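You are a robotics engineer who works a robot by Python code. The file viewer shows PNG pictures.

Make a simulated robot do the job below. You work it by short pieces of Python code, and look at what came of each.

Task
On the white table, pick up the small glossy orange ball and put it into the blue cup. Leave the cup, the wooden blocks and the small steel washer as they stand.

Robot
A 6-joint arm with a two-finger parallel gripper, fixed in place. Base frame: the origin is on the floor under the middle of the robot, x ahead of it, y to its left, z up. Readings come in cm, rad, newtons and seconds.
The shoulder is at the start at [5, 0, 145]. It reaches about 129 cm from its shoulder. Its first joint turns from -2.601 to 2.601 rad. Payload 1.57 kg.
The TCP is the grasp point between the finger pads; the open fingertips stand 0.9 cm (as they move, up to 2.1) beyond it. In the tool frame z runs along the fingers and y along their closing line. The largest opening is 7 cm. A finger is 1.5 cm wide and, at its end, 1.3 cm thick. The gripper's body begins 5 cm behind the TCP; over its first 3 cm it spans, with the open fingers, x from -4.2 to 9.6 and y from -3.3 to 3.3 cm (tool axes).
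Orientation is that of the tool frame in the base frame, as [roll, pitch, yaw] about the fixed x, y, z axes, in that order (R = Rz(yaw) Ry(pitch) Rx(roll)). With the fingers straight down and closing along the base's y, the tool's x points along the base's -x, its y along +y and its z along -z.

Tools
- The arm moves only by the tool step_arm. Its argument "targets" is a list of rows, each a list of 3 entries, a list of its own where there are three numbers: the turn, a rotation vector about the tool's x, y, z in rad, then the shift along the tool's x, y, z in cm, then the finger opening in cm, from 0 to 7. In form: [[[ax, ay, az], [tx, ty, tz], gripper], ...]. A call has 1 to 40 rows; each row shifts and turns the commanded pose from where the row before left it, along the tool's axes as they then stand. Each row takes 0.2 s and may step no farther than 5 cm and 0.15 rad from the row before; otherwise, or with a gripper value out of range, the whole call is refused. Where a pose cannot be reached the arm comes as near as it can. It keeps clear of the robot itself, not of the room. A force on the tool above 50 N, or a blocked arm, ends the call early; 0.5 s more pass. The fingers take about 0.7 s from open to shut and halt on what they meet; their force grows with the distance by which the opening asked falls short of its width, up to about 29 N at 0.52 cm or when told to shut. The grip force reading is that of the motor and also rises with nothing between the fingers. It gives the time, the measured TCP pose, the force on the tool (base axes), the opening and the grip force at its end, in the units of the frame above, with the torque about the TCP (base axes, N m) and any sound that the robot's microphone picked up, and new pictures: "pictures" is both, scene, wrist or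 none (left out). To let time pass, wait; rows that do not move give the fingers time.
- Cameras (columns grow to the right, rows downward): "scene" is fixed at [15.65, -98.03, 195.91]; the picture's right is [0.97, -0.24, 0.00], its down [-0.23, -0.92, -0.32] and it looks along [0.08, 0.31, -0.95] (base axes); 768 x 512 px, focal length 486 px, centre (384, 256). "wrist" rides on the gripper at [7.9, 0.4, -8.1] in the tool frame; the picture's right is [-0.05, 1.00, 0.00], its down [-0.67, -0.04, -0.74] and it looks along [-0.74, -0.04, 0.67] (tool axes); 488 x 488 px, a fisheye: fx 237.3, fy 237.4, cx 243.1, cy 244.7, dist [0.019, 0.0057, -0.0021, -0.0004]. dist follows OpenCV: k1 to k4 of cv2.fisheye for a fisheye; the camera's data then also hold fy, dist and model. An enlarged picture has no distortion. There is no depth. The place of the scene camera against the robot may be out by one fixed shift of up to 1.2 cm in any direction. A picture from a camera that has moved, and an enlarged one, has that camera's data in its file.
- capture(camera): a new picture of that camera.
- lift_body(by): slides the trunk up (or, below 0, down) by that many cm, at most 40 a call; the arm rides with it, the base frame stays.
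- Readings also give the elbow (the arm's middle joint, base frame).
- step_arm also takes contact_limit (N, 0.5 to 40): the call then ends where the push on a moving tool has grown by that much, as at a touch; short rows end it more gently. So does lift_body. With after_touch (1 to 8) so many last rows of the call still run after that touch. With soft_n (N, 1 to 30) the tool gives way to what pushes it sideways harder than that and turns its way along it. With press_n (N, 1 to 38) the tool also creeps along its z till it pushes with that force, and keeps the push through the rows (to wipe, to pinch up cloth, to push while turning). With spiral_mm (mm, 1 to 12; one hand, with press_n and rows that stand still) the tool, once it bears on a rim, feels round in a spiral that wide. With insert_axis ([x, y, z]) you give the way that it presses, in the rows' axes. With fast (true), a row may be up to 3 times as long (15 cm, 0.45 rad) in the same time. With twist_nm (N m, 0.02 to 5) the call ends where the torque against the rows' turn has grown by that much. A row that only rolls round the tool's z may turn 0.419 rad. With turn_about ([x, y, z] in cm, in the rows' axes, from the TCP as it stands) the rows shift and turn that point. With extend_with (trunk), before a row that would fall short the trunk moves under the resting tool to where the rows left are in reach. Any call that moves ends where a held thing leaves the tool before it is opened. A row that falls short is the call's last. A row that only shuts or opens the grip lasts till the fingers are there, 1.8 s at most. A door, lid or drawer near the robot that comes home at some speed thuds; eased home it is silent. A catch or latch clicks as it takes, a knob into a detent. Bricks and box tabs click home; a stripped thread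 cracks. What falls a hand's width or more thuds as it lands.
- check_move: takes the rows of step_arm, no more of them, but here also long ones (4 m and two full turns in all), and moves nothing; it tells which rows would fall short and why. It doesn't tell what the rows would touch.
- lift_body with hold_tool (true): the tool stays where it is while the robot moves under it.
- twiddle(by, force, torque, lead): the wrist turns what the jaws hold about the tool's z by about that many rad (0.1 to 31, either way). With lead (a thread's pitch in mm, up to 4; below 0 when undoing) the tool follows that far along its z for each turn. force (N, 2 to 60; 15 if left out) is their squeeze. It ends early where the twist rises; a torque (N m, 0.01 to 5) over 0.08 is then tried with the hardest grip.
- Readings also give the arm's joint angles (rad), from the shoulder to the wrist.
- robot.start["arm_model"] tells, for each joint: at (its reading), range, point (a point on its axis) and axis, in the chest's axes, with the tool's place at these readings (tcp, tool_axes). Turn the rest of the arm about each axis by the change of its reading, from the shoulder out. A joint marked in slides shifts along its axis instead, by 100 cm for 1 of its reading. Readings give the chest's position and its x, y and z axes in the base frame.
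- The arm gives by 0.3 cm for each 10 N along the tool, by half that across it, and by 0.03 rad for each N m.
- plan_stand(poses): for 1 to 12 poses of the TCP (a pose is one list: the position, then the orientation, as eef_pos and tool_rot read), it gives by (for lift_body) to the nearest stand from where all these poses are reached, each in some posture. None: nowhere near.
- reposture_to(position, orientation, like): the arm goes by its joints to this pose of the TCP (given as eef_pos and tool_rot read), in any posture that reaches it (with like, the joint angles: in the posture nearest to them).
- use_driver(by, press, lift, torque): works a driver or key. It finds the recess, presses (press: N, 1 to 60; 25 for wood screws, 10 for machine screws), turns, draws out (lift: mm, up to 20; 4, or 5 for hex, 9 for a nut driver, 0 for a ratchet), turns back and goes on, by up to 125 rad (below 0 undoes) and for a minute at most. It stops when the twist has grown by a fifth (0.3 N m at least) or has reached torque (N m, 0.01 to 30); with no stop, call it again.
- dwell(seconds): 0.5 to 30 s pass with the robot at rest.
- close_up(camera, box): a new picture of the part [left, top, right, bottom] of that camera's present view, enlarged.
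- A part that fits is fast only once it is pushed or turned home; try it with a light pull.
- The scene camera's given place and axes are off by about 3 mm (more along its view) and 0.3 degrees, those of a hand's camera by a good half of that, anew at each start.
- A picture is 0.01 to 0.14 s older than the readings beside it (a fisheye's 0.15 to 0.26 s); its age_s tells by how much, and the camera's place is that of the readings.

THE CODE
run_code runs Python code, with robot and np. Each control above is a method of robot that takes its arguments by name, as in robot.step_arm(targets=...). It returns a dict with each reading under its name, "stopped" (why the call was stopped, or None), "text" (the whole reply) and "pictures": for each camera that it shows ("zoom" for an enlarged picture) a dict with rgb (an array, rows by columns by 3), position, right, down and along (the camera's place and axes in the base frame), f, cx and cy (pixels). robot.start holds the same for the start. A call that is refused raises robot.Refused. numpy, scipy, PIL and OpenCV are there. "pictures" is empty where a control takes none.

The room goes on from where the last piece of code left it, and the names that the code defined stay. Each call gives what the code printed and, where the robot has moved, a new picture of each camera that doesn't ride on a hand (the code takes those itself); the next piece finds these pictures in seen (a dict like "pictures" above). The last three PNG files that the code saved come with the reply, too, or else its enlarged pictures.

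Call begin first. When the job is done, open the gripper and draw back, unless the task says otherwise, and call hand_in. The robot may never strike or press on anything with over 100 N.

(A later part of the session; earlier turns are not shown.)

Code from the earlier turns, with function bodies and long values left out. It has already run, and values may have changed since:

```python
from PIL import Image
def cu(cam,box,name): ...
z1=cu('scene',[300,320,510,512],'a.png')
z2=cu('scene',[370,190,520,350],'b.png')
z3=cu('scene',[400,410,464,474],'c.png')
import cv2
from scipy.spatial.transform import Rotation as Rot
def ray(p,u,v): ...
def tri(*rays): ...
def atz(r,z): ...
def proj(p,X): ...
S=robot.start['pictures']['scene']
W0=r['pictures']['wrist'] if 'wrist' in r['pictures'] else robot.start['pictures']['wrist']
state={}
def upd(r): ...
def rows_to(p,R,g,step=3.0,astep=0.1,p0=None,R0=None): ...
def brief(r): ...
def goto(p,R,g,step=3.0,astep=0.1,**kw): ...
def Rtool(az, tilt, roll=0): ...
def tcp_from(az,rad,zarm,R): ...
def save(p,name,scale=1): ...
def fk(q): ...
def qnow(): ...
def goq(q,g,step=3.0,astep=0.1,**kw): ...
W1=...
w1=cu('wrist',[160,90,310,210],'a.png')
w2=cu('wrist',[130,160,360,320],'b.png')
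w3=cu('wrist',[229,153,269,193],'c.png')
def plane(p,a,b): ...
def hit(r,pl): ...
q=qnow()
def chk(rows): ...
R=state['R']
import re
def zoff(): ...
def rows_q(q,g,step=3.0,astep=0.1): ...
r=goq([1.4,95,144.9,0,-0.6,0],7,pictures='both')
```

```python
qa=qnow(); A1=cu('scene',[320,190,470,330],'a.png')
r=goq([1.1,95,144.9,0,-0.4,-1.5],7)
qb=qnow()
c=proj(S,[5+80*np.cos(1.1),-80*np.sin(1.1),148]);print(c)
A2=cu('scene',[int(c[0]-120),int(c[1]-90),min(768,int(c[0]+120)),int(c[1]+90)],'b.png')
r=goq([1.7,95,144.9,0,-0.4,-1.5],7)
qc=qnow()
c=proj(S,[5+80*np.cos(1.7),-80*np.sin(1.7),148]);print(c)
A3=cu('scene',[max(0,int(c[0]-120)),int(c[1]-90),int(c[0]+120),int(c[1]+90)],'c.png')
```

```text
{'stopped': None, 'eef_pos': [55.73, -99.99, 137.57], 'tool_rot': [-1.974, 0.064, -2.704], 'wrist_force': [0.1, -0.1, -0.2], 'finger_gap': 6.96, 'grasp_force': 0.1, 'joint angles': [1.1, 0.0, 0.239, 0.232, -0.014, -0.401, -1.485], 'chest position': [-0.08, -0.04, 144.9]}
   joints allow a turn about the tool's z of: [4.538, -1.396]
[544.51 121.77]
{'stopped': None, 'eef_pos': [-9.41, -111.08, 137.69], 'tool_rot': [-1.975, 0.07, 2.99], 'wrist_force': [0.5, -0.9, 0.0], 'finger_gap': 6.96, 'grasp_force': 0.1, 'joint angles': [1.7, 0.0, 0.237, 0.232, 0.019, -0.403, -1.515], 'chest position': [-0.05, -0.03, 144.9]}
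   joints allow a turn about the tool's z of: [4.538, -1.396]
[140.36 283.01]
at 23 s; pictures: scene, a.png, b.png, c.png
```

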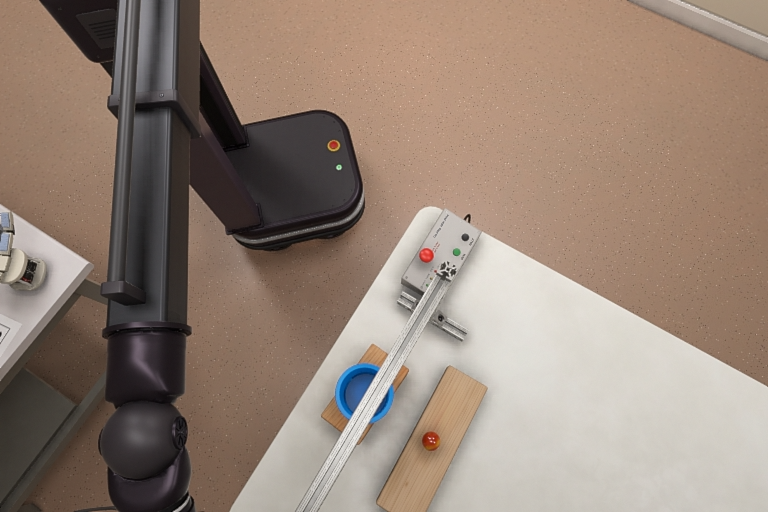

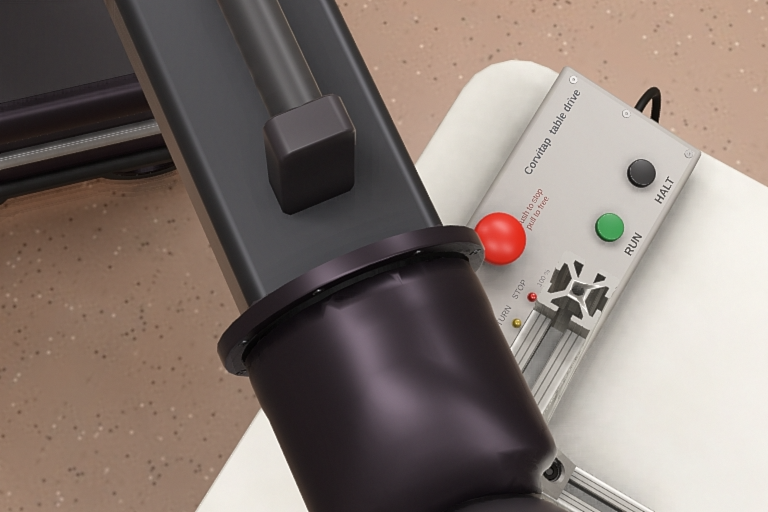

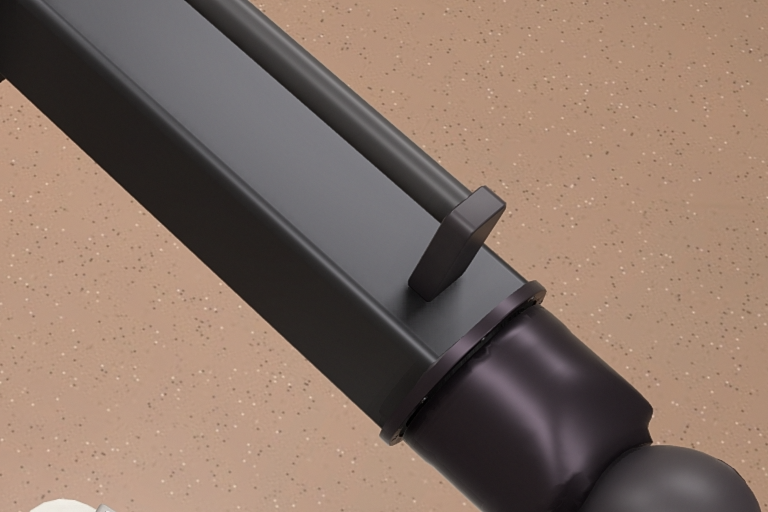

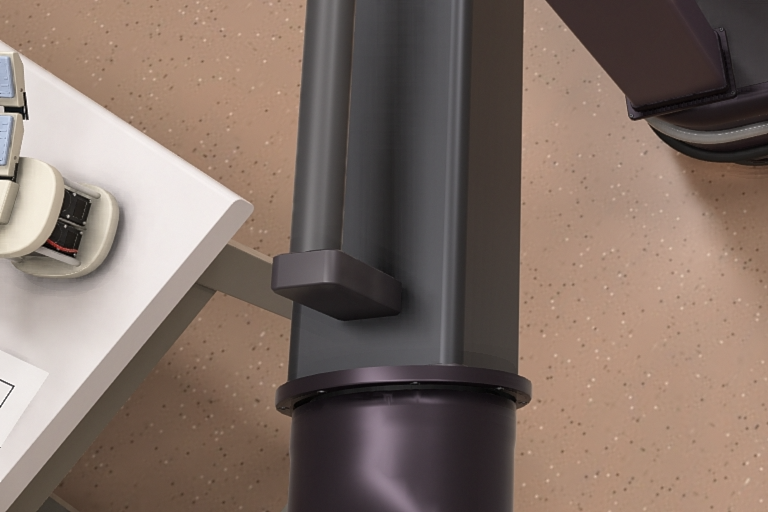

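```python
def armray(r,q):
    o,d=r; Rz=Rot.from_euler('z',q[0]).as_matrix()
    return Rz@(o-np.array([4.96,-0.02,q[2]]))-[q[1],0,0], Rz@d
print('block top',tri(armray(ray(A1,311,125),qa),armray(ray(A2,479,208),qb),armray(ray(A3,304,268),qc)))
print('block base front',tri(armray(ray(A1,320,202),qa),armray(ray(A2,445,286),qb),armray(ray(A3,372,318),qc)))
print('wrist ball',tri(armray(ray(S,427,361),qa),armray(ray(S,138,440),qc)))
for nm,P,qq,pts in [('flange',A1,qa,[(220,358),(484,245)]),('tube',A1,qa,[(262,415),(505,320)]),('ball',S,qa,[(391,361),(464,361)])]:
    print(nm,[atz(armray(ray(P,*x),qq),0) for x in pts])
for x in [(455,200),(519,200)]:
    o,d=armray(ray(A3,*x),qc); print('side',[o+d*(y-o[1])/d[1] for y in (2.75,3,3.25)])
for x in [(200,150),(150,210)]:
    o,d=armray(ray(A2,*x),qb); print('side',[o+d*(-y-o[1])/d[1] for y in (2.75,3,3.25)])
```

```text
block top (array([-12.91,   0.13,   8.55]), [0.08, 0.03, 0.08])
block base front (array([-12.38,   0.12,   4.05]), [0.08, 0.07, 0.03])
wrist ball (array([ 0.2 , -0.06,  2.04]), [0.03, 0.03])
flange [array([-10.36,  -4.08,   0.  ]), array([-10.39,   4.57,   0.  ])]
tube [array([-8.27, -3.62,  0.  ]), array([-8.01,  4.14,  0.  ])]
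ball [array([-1.46, -3.22,  0.  ]), array([1.58, 3.68, 0.  ])]
side [array([-16.5 ,   2.75,   3.73]), array([-16.29,   3.  ,   4.3 ]), array([-16.08,   3.25,   4.88])]
side [array([-18.39,   2.75,  -2.2 ]), array([-18.15,   3.  ,  -1.55]), array([-17.92,   3.25,  -0.9 ])]
side [array([-23.17,  -2.75,   4.29]), array([-23.01,  -3.  ,   4.65]), array([-22.85,  -3.25,   5.01])]
side [array([-24.83,  -2.75,  -1.42]), array([-24.66,  -3.  ,  -1.02]), array([-24.49,  -3.25,  -0.61])]
at 23 s; pictures: none, as the robot has not moved
```

```python
cal=[]
for q in ([1.7,80,0,0,-0.35,0],[1.4,80,0,0,-0.35,0],[1.05,70,0,0,-0.35,0],[1.6,55,0,0,-0.35,0]):
    r=goq(q,0)
    r=upd(robot.dwell(seconds=0.5))
    tip=state['p']+1.5*state['R'][:,2]
    c=proj(S,tip)
    z=robot.close_up(camera='scene',box=[int(c[0]-48),int(c[1]-40),int(c[0]+48),int(c[1]+24)])['pictures']['zoom']
    cal.append((z,state['p'].copy(),state['R'].copy()))
ims=[]
for z,p,R in cal:
    im=z['rgb'].copy()
    for k in (-2,-1,0,1,2):
        c=proj(z,p+k*R[:,2]); cv2.circle(im,(int(c[0]),int(c[1])),3,(0,255,0) if k else (255,0,0),-1)
    ims.append(im)
Image.fromarray(np.vstack([np.hstack(ims[:2]),np.hstack(ims[2:])])).save('a.png')
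```

```text
{'stopped': None, 'eef_pos': [-7.41, -96.65, 138.65], 'tool_rot': [-3.14, 1.224, 1.434], 'wrist_force': [-0.6, -0.7, -0.9], 'finger_gap': 0.0, 'grasp_force': 23.5, 'joint angles': [1.696, 0.0, 0.162, 0.157, -0.031, -0.347, 0.033], 'chest position': [-0.06, -0.02, 144.9]}
   joints allow a turn about the tool's z of: [2.967, -2.967]
{'stopped': None, 'eef_pos': [21.54, -96.17, 138.54], 'tool_rot': [-3.126, 1.218, 1.753], 'wrist_force': [-0.7, -0.4, -0.1], 'finger_gap': 0.0, 'grasp_force': 23.7, 'joint angles': [1.4, 0.0, 0.162, 0.159, -0.01, -0.353, 0.005], 'chest position': [-0.05, -0.03, 144.9]}
   joints allow a turn about the tool's z of: [2.967, -2.967]
{'stopped': None, 'eef_pos': [48.56, -75.99, 138.77], 'tool_rot': [3.134, 1.226, 2.081], 'wrist_force': [0.2, -0.9, 0.5], 'finger_gap': 0.0, 'grasp_force': 23.4, 'joint angles': [1.051, 0.0, 0.112, 0.108, -0.003, -0.346, 0.005], 'chest position': [-0.07, -0.02, 144.9]}
   joints allow a turn about the tool's z of: [2.967, -2.967]
{'stopped': None, 'eef_pos': [2.88, -72.75, 138.51], 'tool_rot': [3.12, 1.216, 1.529], 'wrist_force': [0.0, 0.4, 0.0], 'finger_gap': 0.0, 'grasp_force': 23.6, 'joint angles': [1.602, 0.0, 0.038, 0.035, 0.03, -0.354, -0.024], 'chest position': [-0.04, -0.04, 144.9]}
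   joints allow a turn about the tool's z of: [2.967, -2.967]
at 37 s; pictures: scene, a.png
```

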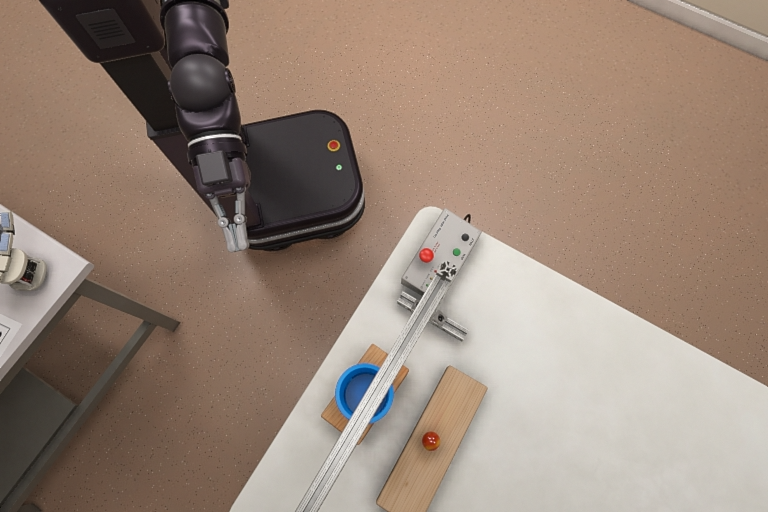

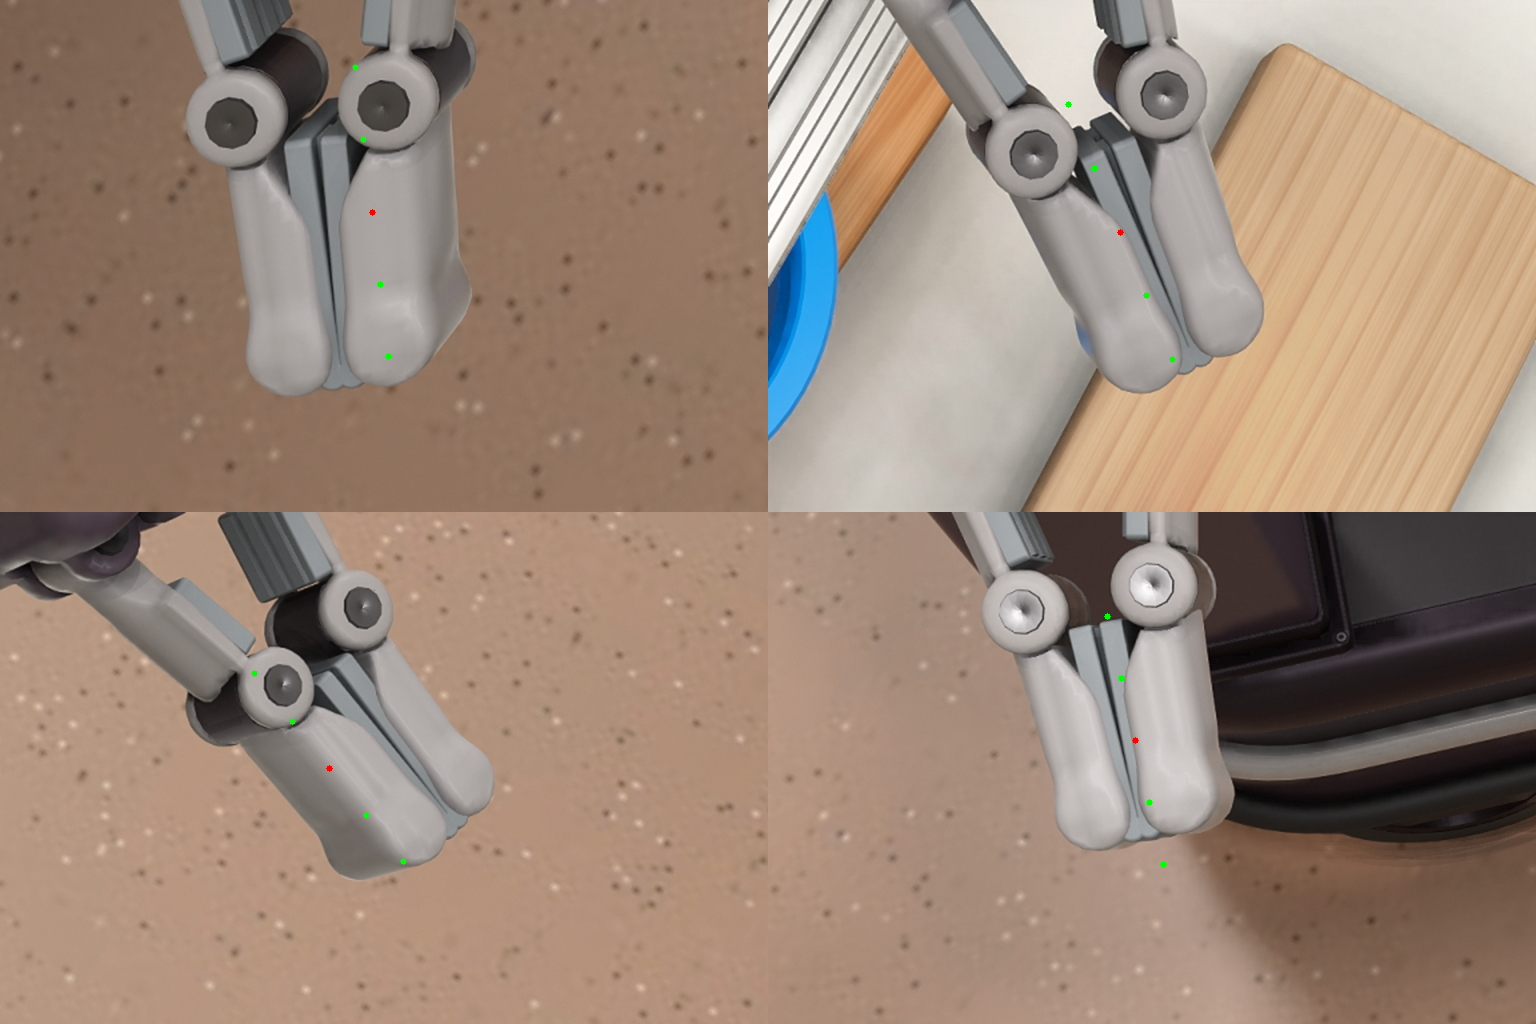

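```python
from scipy.optimize import least_squares
obs=[[(231,125),(383,106)],[(1034-768,153),(1165-768,96)],[(283,685-512),(364,608-512)],[(1021-768,611-512),(1152-768,585-512)]]
def shifted(p,s,rv=(0,0,0)):
    p=dict(p); p['position']=p['position']+np.array(s); M=Rot.from_rotvec(rv).as_matrix()
    for k in ('right','down','along'): p[k]=M@p[k]
    return p
def res(x):
    o=[]
    for (z,p,R),ob in zip(cal,obs):
        zs=shifted(z,x[:3],x[5:8])
        for sg,px in zip((-1,1),ob):
            o+=list((proj(zs,p+R@np.array([-0.85,sg*x[3],x[4]]))-px)/3)
    o+=list(x[5:8]/0.004)
    return np.array(o)
sol=least_squares(res,[0,0,0,1,-2,0,0,0]);print(sol.x,sol.x[5:]*57.3,res(sol.x))
sh=lambda p: shifted(p,sol.x[:3],sol.x[5:8])
print('block top',tri(armray(ray(sh(A1),311,125),qa),armray(ray(sh(A2),479,208),qb),armray(ray(sh(A3),304,268),qc)))
print('block base front',tri(armray(ray(sh(A1),320,202),qa),armray(ray(sh(A2),445,286),qb),armray(ray(sh(A3),372,318),qc)))
B,e=tri(ray(sh(z3),377.5,250),ray(w3,244,256)); print('ball',B,e)
print('cup rim centre',tri(ray(sh(z1),276,196),ray(w1,180,374)))
print('tall blk top corners',tri(ray(sh(z1),298,63),ray(w1,234,198)),tri(ray(sh(z1),395,131),ray(w1,305,278)),tri(ray(sh(z1),160,257),ray(w1,65,299)))
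print('red',tri(ray(sh(z2),325,208),ray(W0,67,58),ray(W1,337.5,65.5)))
plL=plane(sh(z1),(393,0),(91,511)); plR=plane(sh(z1),(449,0),(153,511))
for name,px in [('lower edge',(200,275)),('lower edge',(350,245)),('upper edge',(200,311)),('upper edge',(380,278))]:
    print(name,hit(ray(w2,*px),plL),hit(ray(w2,*px),plR))
```

```text
[-0.3   0.2  -1.04  0.99 -2.06  0.   -0.    0.  ] [ 0.09 -0.17  0.02] [-0.13 -1.05  0.26 -0.72  0.63  1.4   0.52  0.56  0.09 -0.34 -0.54 -0.42
 -0.28  0.46 -0.7   0.15  0.41 -0.76  0.1 ]
block top (array([-13.16,   0.01,   7.68]), [0.09, 0.08, 0.03])
block base front (array([-12.63,   0.01,   3.2 ]), [0.1, 0.13, 0.07])
ball [  23.18 -103.89   97.19] [0.06, 0.06]
cup rim centre (array([ 13.27, -92.98, 107.08]), [0.02, 0.02])
tall blk top corners (array([ 16.74, -83.89,  99.99]), [0.09, 0.09]) (array([ 22.31, -90.33, 100.36]), [0.09, 0.09]) (array([  4.41, -94.62, 100.05]), [0.04, 0.04])
red (array([ 32.19, -68.45,  97.92]), [0.18, 0.22, 0.35])
lower edge [ 15.78 -91.76 122.22] [ 15.91 -95.42 121.33]
lower edge [ 26.3  -81.27 122.5 ] [ 27.4  -83.99 121.63]
upper edge [ 15.79 -92.01 125.53] [ 15.91 -95.51 124.97]
upper edge [ 27.73 -80.06 125.25] [ 28.9  -82.57 124.65]
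at 37 s; pictures: none, as the robot has not moved
```

```python
r=goq([1.42,50,0,0,-0.35,-1.5],7)
r=upd(robot.lift_body(by=-19)); brief(r)
W4=robot.capture(camera='wrist')['pictures']['wrist']; save(W4,'a.png',2); print(W4['position'])
r=goq([1.42,50,0,0,-0.35,1.5],7)
robot.dwell(seconds=0.5)
W5=robot.capture(camera='wrist')['pictures']['wrist']; save(W5,'b.png',2); print(W5['position'])
```

```text
{'stopped': None, 'eef_pos': [15.05, -66.64, 138.5], 'tool_rot': [-1.922, 0.056, -3.019], 'wrist_force': [-0.1, -0.2, -0.9], 'finger_gap': 6.96, 'grasp_force': 0.1, 'joint angles': [1.417, 0.0, 0.012, 0.009, -0.031, -0.349, -1.477], 'chest position': [-0.06, -0.02, 144.9]}
   joints allow a turn about the tool's z of: [4.538, -1.396]
{'stopped': None, 'eef_pos': [15.04, -66.64, 119.59], 'tool_rot': [-1.916, 0.058, -3.019], 'wrist_force': [-0.2, -0.1, -0.1], 'finger_gap': 6.96, 'grasp_force': 0.1, 'joint angles': [1.417, 0.0, 0.012, 0.007, -0.028, -0.346, -1.478], 'chest position': [-0.05, 0.01, 125.85]}
[  6.15 -59.96 121.3 ]
{'stopped': None, 'eef_pos': [15.01, -66.61, 119.55], 'tool_rot': [1.922, 0.062, 0.174], 'wrist_force': [-0.3, 0.0, 0.6], 'finger_gap': 6.96, 'grasp_force': 0.2, 'joint angles': [1.421, 0.0, 0.01, 0.009, 0.005, -0.351, 1.497], 'chest position': [-0.06, 0.02, 125.89]}
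   joints allow a turn about the tool's z of: [1.396, -4.538]
[ 21.81 -57.96 122.23]
at 50 s; pictures: scene, a.png, b.png
```

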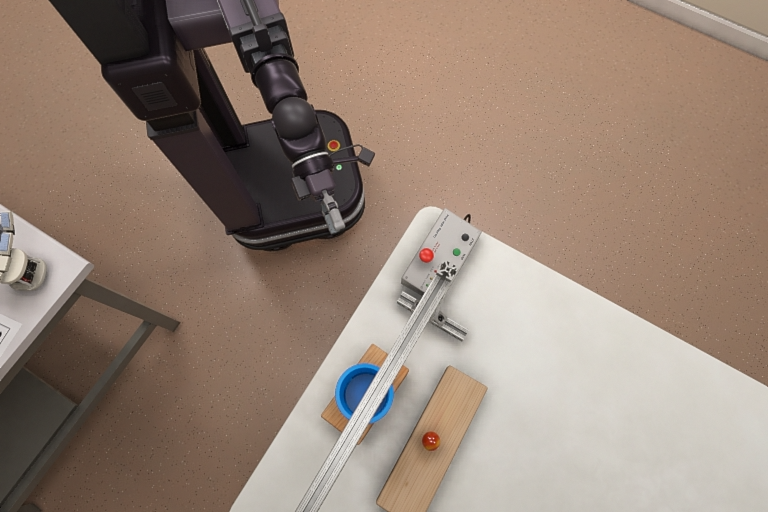

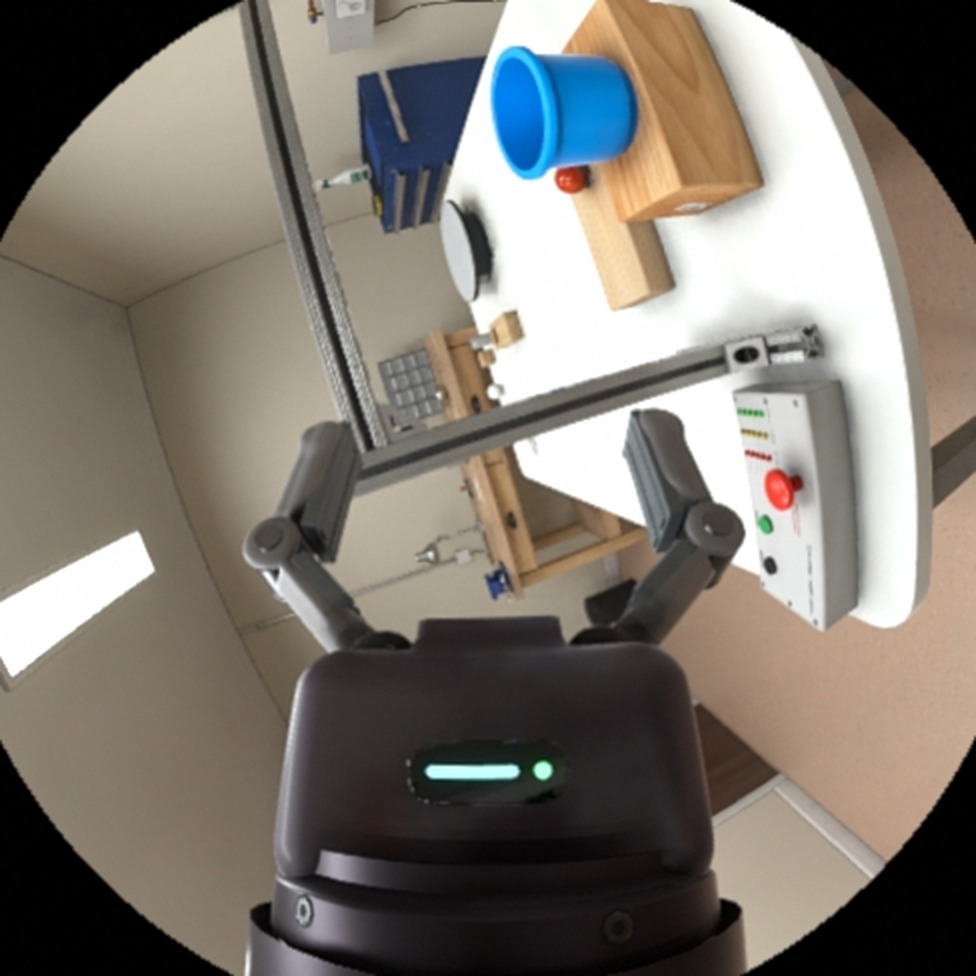

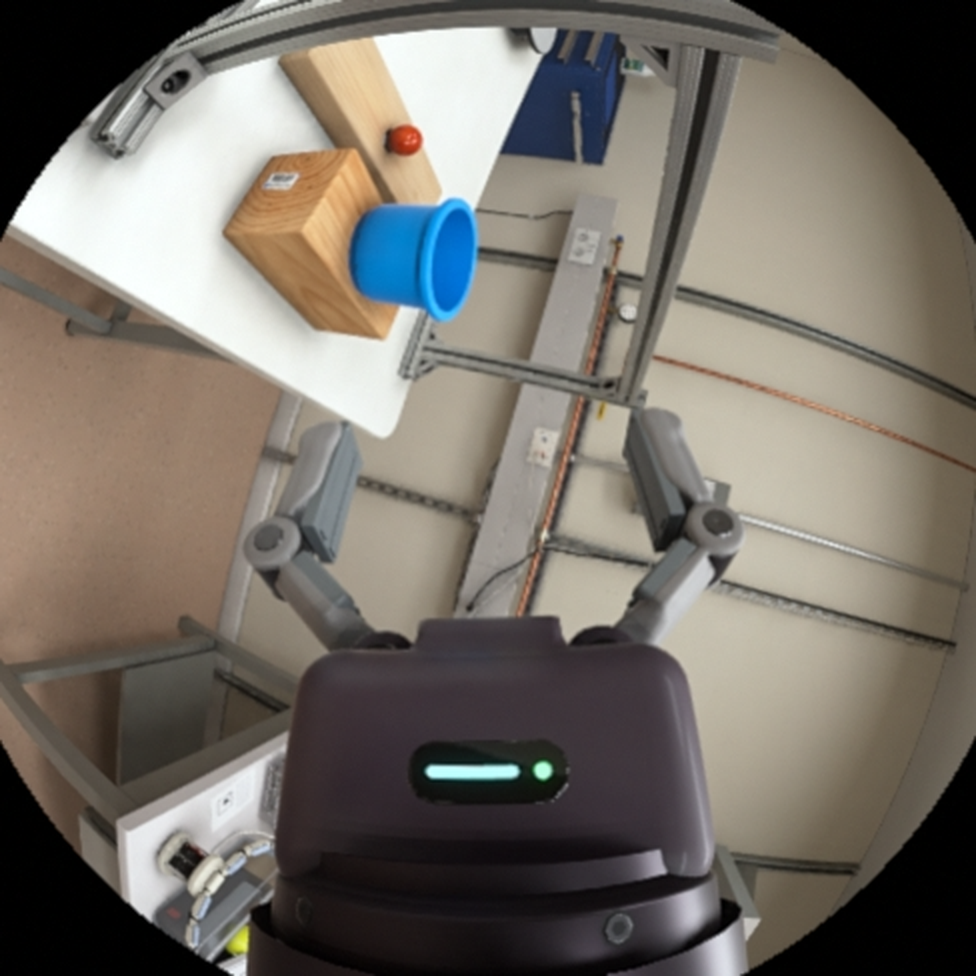

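```python
u=np.array([-1,-1,0])/2**.5; nrm=np.array([1,-1,0])/2**.5; ez=np.array([0,0,1.])
Pc=atz(ray(sh(z2),392,257),126.5); print('post top',Pc)
print('rail dir',atz(ray(sh(S),303,511),125.3))
def boxedges(c,ax,h):
    E=[]
    for i in range(3):
        j,k=(i+1)%3,(i+2)%3
        for a in (-1,1):
            for b in (-1,1):
                m=c+a*h[j]*ax[j]+b*h[k]*ax[k]; E.append((m-h[i]*ax[i],m+h[i]*ax[i]))
    return E
def circ(c,r,n=32):
    P=[np.array(c)+r*np.array([np.cos(t),np.sin(t),0]) for t in np.linspace(0,2*np.pi,n+1)]
    return list(zip(P[:-1],P[1:]))
P0=np.array([30.4,-79.2,0]); C=np.array([13.27,-92.98,107.08])
def model():
    E=boxedges(P0+[0,0,109],(u,nrm,ez),(1.5,1.5,17.5))+boxedges(P0+u*27+[0,0,123.8],(u,nrm,ez),(25.5,1.5,1.5))
    E+=circ(C,5.1)+circ(C,4.15)+circ(C-[0,0,7],4.1)
    E+=[(P0+u*1.5+[0,0,118.8],P0+u*5+[0,0,122.3])]
    return E
def overlay(p,name,E,scale=2,pts=()):
    im=cv2.resize(p['rgb'],None,fx=scale,fy=scale,interpolation=cv2.INTER_CUBIC)
    for a,b in E:
        n=max(2,int(np.linalg.norm(b-a)))
        Q=[a+(b-a)*t for t in np.linspace(0,1,n)]
        Q=[(proj(p,x)+0.5)*scale-0.5 for x in Q if (x-p['position'])@p['along']>0.5]
        for s,t in zip(Q[:-1],Q[1:]): cv2.line(im,tuple(int(v*16) for v in s),tuple(int(v*16) for v in t),(255,0,255),1,cv2.LINE_AA,4)
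    for x in pts:
        s=(proj(p,x)+0.5)*scale-0.5; cv2.circle(im,(int(s[0]),int(s[1])),2,(0,255,0),-1)
    Image.fromarray(im).save(name)
overlay(W4,'a.png',model(),3,[B]); overlay(W5,'b.png',model(),3,[B]); overlay(sh(S),'c.png',model(),2,[B])
```

```text
post top [ 29.6  -80.02 126.5 ]
rail dir [   2.72 -106.21  125.3 ]
at 50 s; pictures: a.png, b.png, c.png
```

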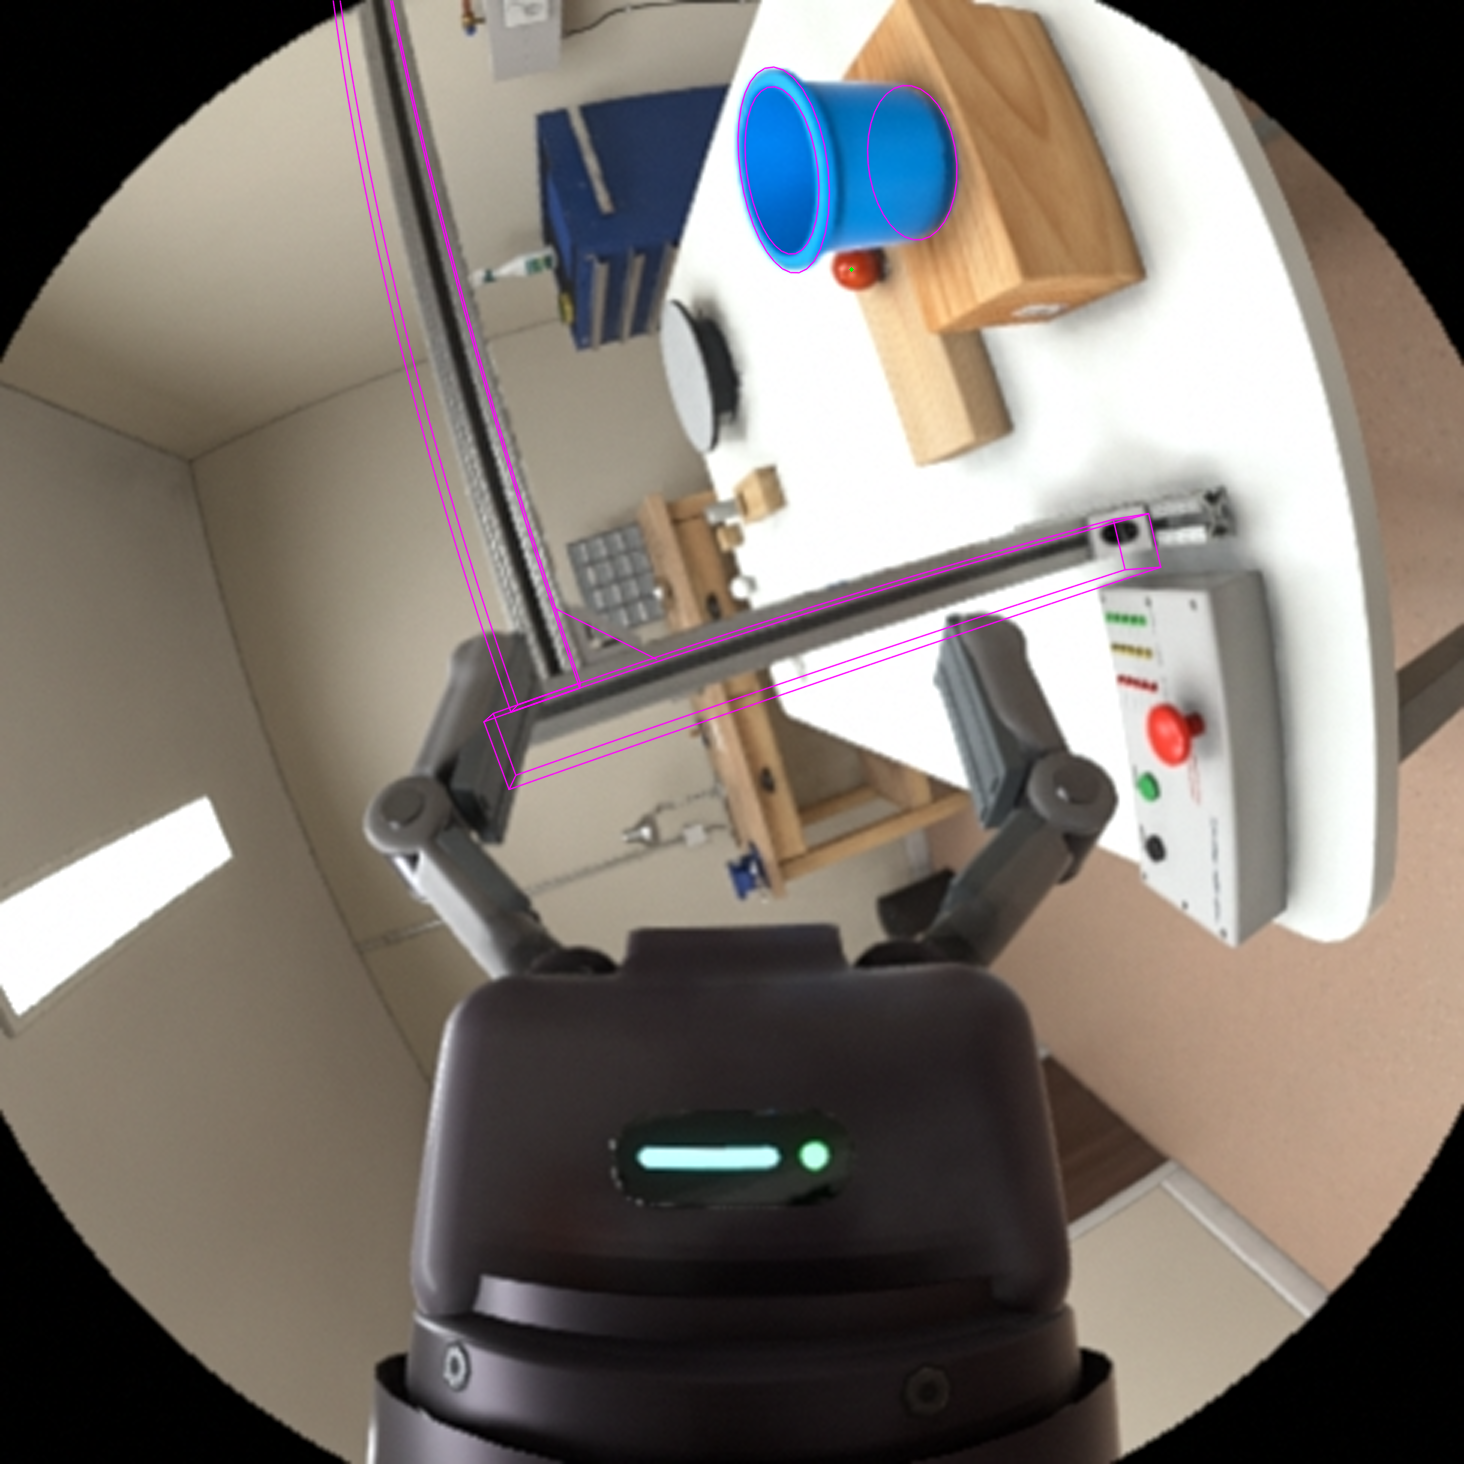

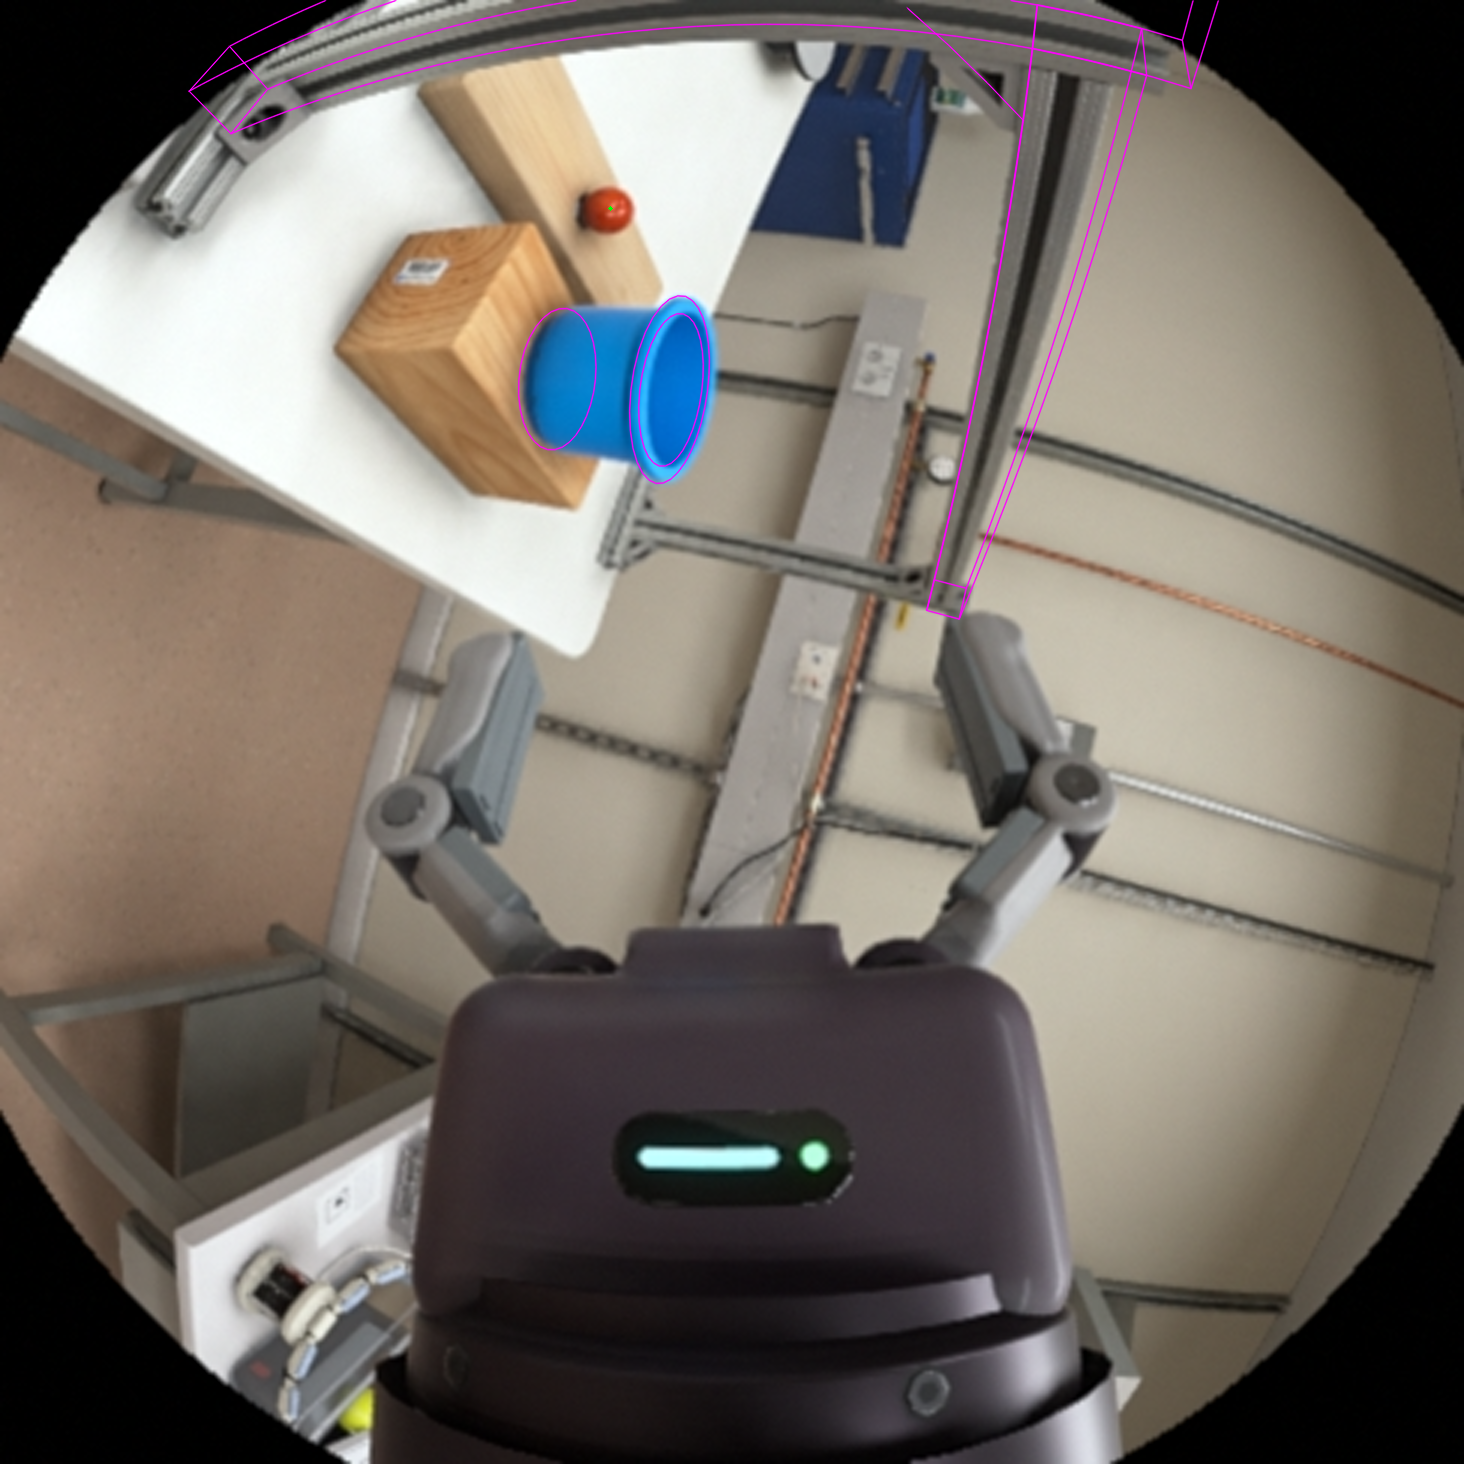

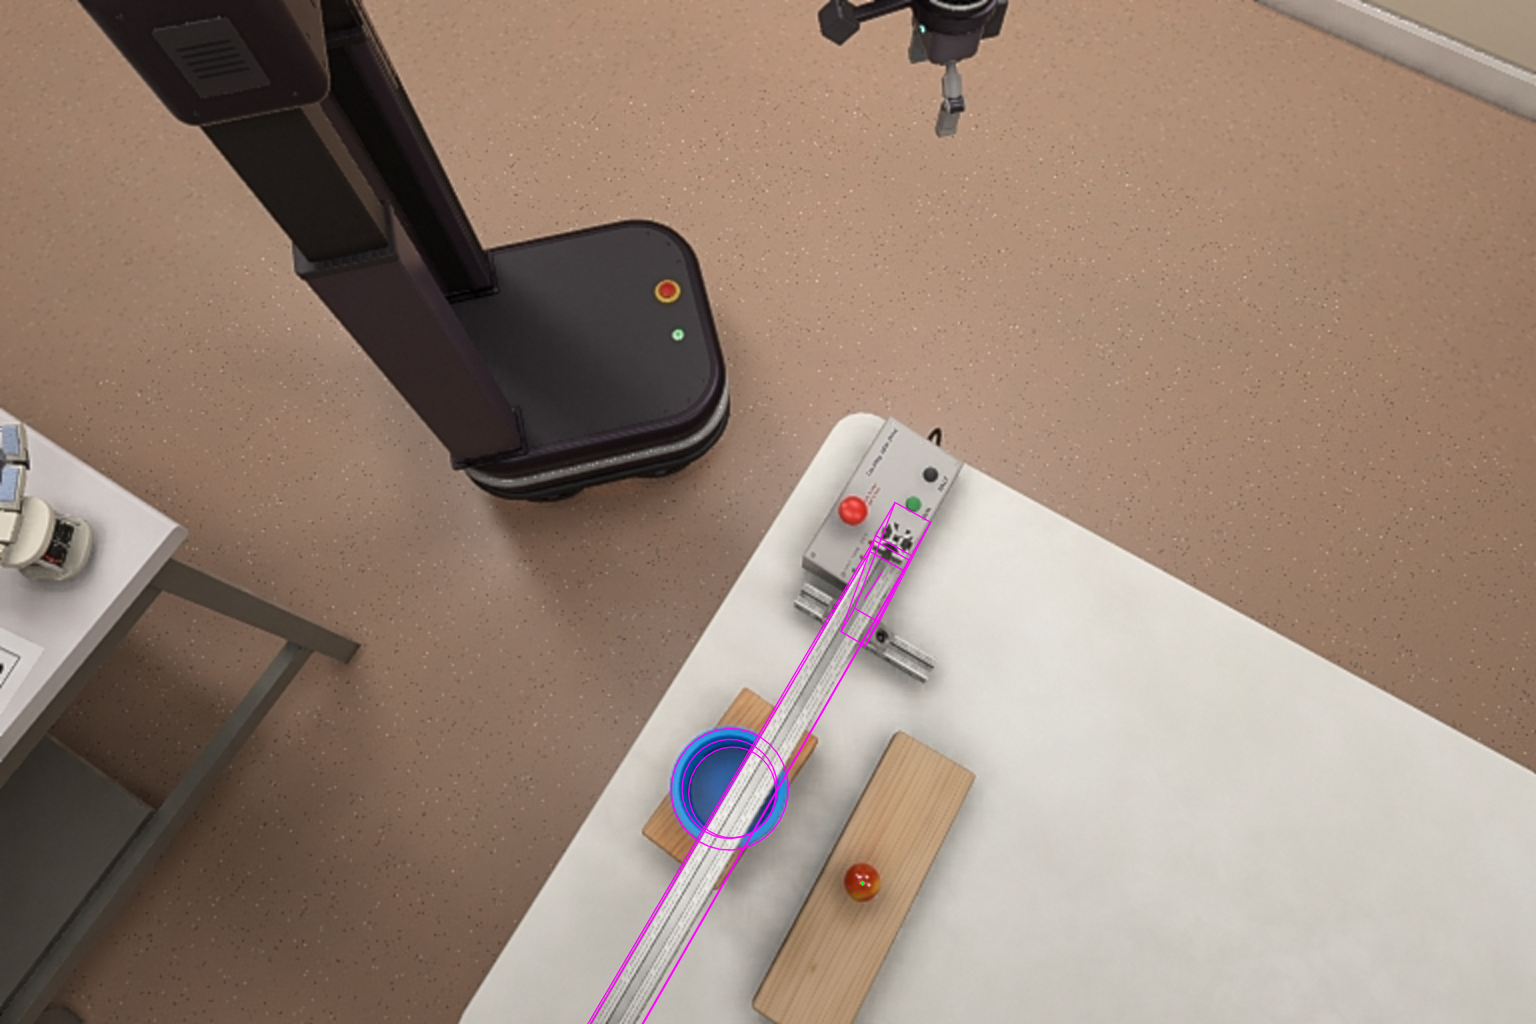

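```python
P0=np.array([29.7,-79.9,0]); u=np.array([2.6-29.7,-106.6+79.9,0]);u/=np.linalg.norm(u); nrm=np.cross(ez,u)
B=np.array([23.2,-103.95,97.1])
def sdbox(X,c,ax,h):
    q=np.abs((X-c)@np.array(ax).T)-h
    return np.linalg.norm(np.maximum(q,0),axis=1)+np.minimum(q.max(1),0)
def sd2(a,b): 
    return np.hypot(np.maximum(a,0),np.maximum(b,0))+np.minimum(np.maximum(a,b),0)
tb=np.array([16.74,-83.89,0]);tu=np.array([4.41,-94.62,0])-tb;tl=np.linalg.norm(tu);tu/=tl;tn=np.cross(ez,tu)
lb=np.array([30.9,-91.2,0]);lu=atz(ray(sh(z1),308,489),95.1)-[30.9,-91.2,95.1];ll=np.linalg.norm(lu);lu/=ll;ln=np.cross(ez,lu)
def env(X):
    rr=np.hypot(X[:,0]-C[0],X[:,1]-C[1])
    d={}
    d['cup']=np.minimum(np.minimum(sd2(np.abs(rr-4.62)-0.52,np.abs(X[:,2]-106.6)-0.6),sd2(np.abs(rr-4.15)-0.35,np.abs(X[:,2]-103.3)-3.3)),sd2(rr-4.2,np.abs(X[:,2]-100.4)-0.4))
    d['tall']=sdbox(X,tb+tu*tl/2+tn*4.25+[0,0,95.9],(tu,tn,ez),(tl/2,4.3,4.4))
    d['low']=sdbox(X,lb+lu*ll/2+ln*4.25+[0,0,93.3],(lu,ln,ez),(ll/2,4.3,1.8))
    d['rail']=sdbox(X,P0+u*27+[0,0,123.05],(u,nrm,ez),(27,1.55,1.6))
    d['post']=np.minimum(sdbox(X,P0+[0,0,109],(u,nrm,ez),(1.55,1.55,17.5)),sdbox(X,P0+[0,0,94.5],(u,nrm,ez),(1.55,8,3)))
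    d['gusset']=np.maximum(sdbox(X,P0+u*3.25+[0,0,119.8],(u,nrm,ez),(1.75,1.5,1.75)),((X-P0)@u-1.5-(X[:,2]-118))/2**.5)
    d['box']=sdbox(X,np.array([36.5,-68,95]),(u,nrm,ez),(10,6,4))
    d['table']=sdbox(X,np.array([37,-54.5,90])+u*40+nrm*40,(u,nrm,ez),(41,41,1.5))
    return d
def boxpts(lo,hi,s=0.8):
    g=[np.linspace(a,b,max(2,int((b-a)/s)+2)) for a,b in zip(lo,hi)]
    P=np.array(np.meshgrid(*g)).reshape(3,-1).T
    return P[(np.isclose(P,lo)|np.isclose(P,hi)).any(1)]
def cyl(r,z0,z1,s=1.0,n=24):
    return np.array([[r*np.cos(t),r*np.sin(t),z] for z in np.linspace(z0,z1,int(abs(z1-z0)/s)+2) for t in np.arange(n)*2*np.pi/n])
def sph(c,r,n=120):
    i=np.arange(n)+.5;ph=np.arccos(1-2*i/n);t=np.pi*(1+5**.5)*i
    return np.array(c)+r*np.c_[np.cos(t)*np.sin(ph),np.sin(t)*np.sin(ph),np.cos(ph)]
HAND={'palm':np.vstack([boxpts((-2.4,-3.3,-9),(2.4,3.3,-5)),boxpts((-4.2,-1.8,-9.5),(-2,1.8,-5))]),'shell':cyl(3.9,-18.6,-8.7),
 'cam':np.vstack([sph((8.7,0.4,-8.8),2.1),boxpts((3,-0.5,-10.2),(8,0.9,-8.8)),boxpts((3,0,-12.5),(8.5,0.6,-10))])}
def fing(g):
    o=[]
    for s in (1,-1):
        P=np.vstack([boxpts((-0.75,g/2,-2),(0.75,g/2+1.4,2.1 if g<6.5 else 1.2),0.6),sph((0,g/2+1,-2.1-g*0.15),1.0,40)]+[sph((0,(g/2+1)*t+1.5*(1-t),(-2.1-g*.15)*t-5.5*(1-t)),0.9,20) for t in (0.3,0.6)])
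        o.append(P*[1,s,1])
    return np.vstack(o)
ARM={'wrist':np.vstack([sph((0,0,0),3.9,200),cyl(3.95,-10,-2)[:,[2,0,1]],cyl(4.4,-10.9,-9.9)[:,[2,0,1]]]),'tube':boxpts((-40,-3.1,-3.3),(-10.5,3.1,3.3),1.3),'rod':boxpts((-40,-1.1,3),(-12.3,1.1,7.8),1.0)}
def clear(q,g,ball=False,skip=()):
    p,R=fk(q); w=p-18.58*R[:,2]; Ra=Rot.from_euler('z',-q[0]).as_matrix()
    parts={k:p+v@R.T for k,v in {**HAND,'fing':fing(g)}.items()}
    if ball: parts['ball']=p+sph((0,0,0.3),1.85,60)@R.T
    parts.update({k:w+v@Ra.T for k,v in ARM.items()})
    out=[]
    for k,X in parts.items():
        for e,d in env(X).items():
            if (k,e) not in skip: out.append((round(float(d.min()),1),k,e))
    return sorted(out)
def ik(p,R,near7=0):
    w=np.array(p)-18.58*R[:,2]; d=w[:2]-[4.96,-0.02]; q1=-np.arctan2(d[1],d[0])
    M=Rot.from_euler('z',q1).as_matrix()@R; a=M[:,2]
    q6=-np.arccos(a[0]); q5=np.arctan2(a[1],-a[2])
    q=np.array([q1,np.linalg.norm(d),w[2],q5,q6,0]); N=fk(q)[1].T@R
    q[5]=np.arctan2(N[1,0],N[0,0]); return q
D=np.pi/180
print(lu,ll,tu,tl)
for th in (25,30,35,40):
    for az in (-80,-90,-95,-100,-110):
        R=Rtool(az*D,th*D,np.pi); q=ik(B,R)
        print(th,az,q,clear(q,7,skip=[('fing','low'),('palm','low')])[:3],clear(q+[0,0,2.5,0,0,0],7,skip=[('fing','low')])[:1])
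```

```text
[-0.7  -0.72  0.  ] 28.958593270815886 [-0.75 -0.66  0.  ] 16.345084888124628
25 -80 [  1.4   97.67 113.94   0.    -1.13   3.14] [(1.8, 'rod', 'rail'), (1.8, 'shell', 'cup'), (3.1, 'wrist', 'rail')] [(0.8, 'wrist', 'rail')]
25 -90 [  1.38  97.79 113.94  -0.09  -1.14  -2.94] [(1.1, 'rod', 'rail'), (2.5, 'shell', 'cup'), (2.9, 'tube', 'gusset')] [(0.6, 'wrist', 'rail')]
25 -95 [  1.38  97.95 113.94  -0.13  -1.15  -2.83] [(0.6, 'rod', 'rail'), (2.5, 'tube', 'gusset'), (2.7, 'rod', 'gusset')] [(0.6, 'rod', 'rail')]
25 -100 [  1.37  98.17 113.94  -0.17  -1.17  -2.73] [(0.1, 'rod', 'rail'), (2.2, 'rod', 'gusset'), (2.3, 'tube', 'gusset')] [(0.1, 'rod', 'rail')]
25 -110 [  1.36  98.79 113.94  -0.24  -1.21  -2.53] [(-0.3, 'rod', 'rail'), (1.2, 'rod', 'gusset'), (1.9, 'tube', 'gusset')] [(-0.9, 'rod', 'rail')]
30 -80 [  1.4   96.23 113.19   0.    -1.05   3.14] [(1.0, 'shell', 'cup'), (2.7, 'wrist', 'cup'), (2.9, 'palm', 'cup')] [(1.8, 'wrist', 'rail')]
30 -90 [  1.38  96.38 113.19  -0.11  -1.06  -2.92] [(2.0, 'shell', 'cup'), (2.2, 'rod', 'rail'), (3.1, 'rod', 'gusset')] [(1.5, 'wrist', 'rail')]
30 -95 [  1.37  96.57 113.19  -0.16  -1.07  -2.81] [(1.7, 'rod', 'rail'), (2.4, 'rod', 'gusset'), (2.5, 'shell', 'cup')] [(1.4, 'wrist', 'rail')]
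30 -100 [  1.36  96.84 113.19  -0.21  -1.09  -2.71] [(1.1, 'rod', 'rail'), (1.7, 'rod', 'gusset'), (2.5, 'tube', 'gusset')] [(1.0, 'rod', 'rail')]
30 -110 [  1.35  97.58 113.19  -0.3   -1.14  -2.5 ] [(0.5, 'rod', 'rail'), (0.6, 'rod', 'gusset'), (1.4, 'tube', 'post')] [(-0.3, 'rod', 'rail')]
35 -80 [  1.4   94.86 112.32   0.    -0.96   3.14] [(0.3, 'shell', 'cup'), (1.9, 'wrist', 'cup'), (2.6, 'palm', 'cup')] [(1.2, 'shell', 'cup')]
35 -90 [  1.38  95.04 112.32  -0.13  -0.97  -2.91] [(1.5, 'shell', 'cup'), (2.8, 'wrist', 'post'), (2.9, 'wrist', 'cup')] [(2.1, 'shell', 'cup')]
35 -95 [  1.37  95.26 112.32  -0.2   -0.99  -2.79] [(2.1, 'shell', 'cup'), (2.2, 'wrist', 'post'), (2.7, 'rod', 'gusset')] [(2.0, 'tube', 'gusset')]
35 -100 [  1.36  95.57 112.32  -0.26  -1.01  -2.68] [(1.7, 'wrist', 'post'), (1.9, 'rod', 'gusset'), (2.2, 'tube', 'post')] [(1.5, 'tube', 'gusset')]
35 -110 [  1.34  96.43 112.32  -0.37  -1.07  -2.47] [(0.6, 'rod', 'gusset'), (0.9, 'tube', 'post'), (0.9, 'wrist', 'post')] [(0.4, 'rod', 'gusset')]
40 -80 [  1.4   93.58 111.33   0.    -0.87   3.14] [(-0.1, 'shell', 'cup'), (1.1, 'wrist', 'cup'), (2.2, 'palm', 'cup')] [(0.6, 'shell', 'cup')]
40 -90 [  1.38  93.78 111.33  -0.16  -0.89  -2.89] [(1.2, 'shell', 'cup'), (2.2, 'wrist', 'post'), (2.5, 'wrist', 'cup')] [(1.7, 'shell', 'cup')]
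40 -95 [  1.36  94.03 111.33  -0.24  -0.91  -2.77] [(1.3, 'wrist', 'post'), (2.0, 'shell', 'cup'), (2.6, 'tube', 'post')] [(1.3, 'wrist', 'post')]
40 -100 [  1.35  94.38 111.33  -0.31  -0.93  -2.65] [(0.7, 'wrist', 'post'), (1.7, 'tube', 'post'), (2.7, 'rod', 'gusset')] [(0.7, 'wrist', 'post')]
40 -110 [  1.33  95.36 111.33  -0.43  -1.01  -2.43] [(-0.2, 'wrist', 'post'), (0.4, 'tube', 'post'), (1.0, 'rod', 'gusset')] [(-0.2, 'wrist', 'post')]
at 50 s; pictures: none, as the robot has not moved
```

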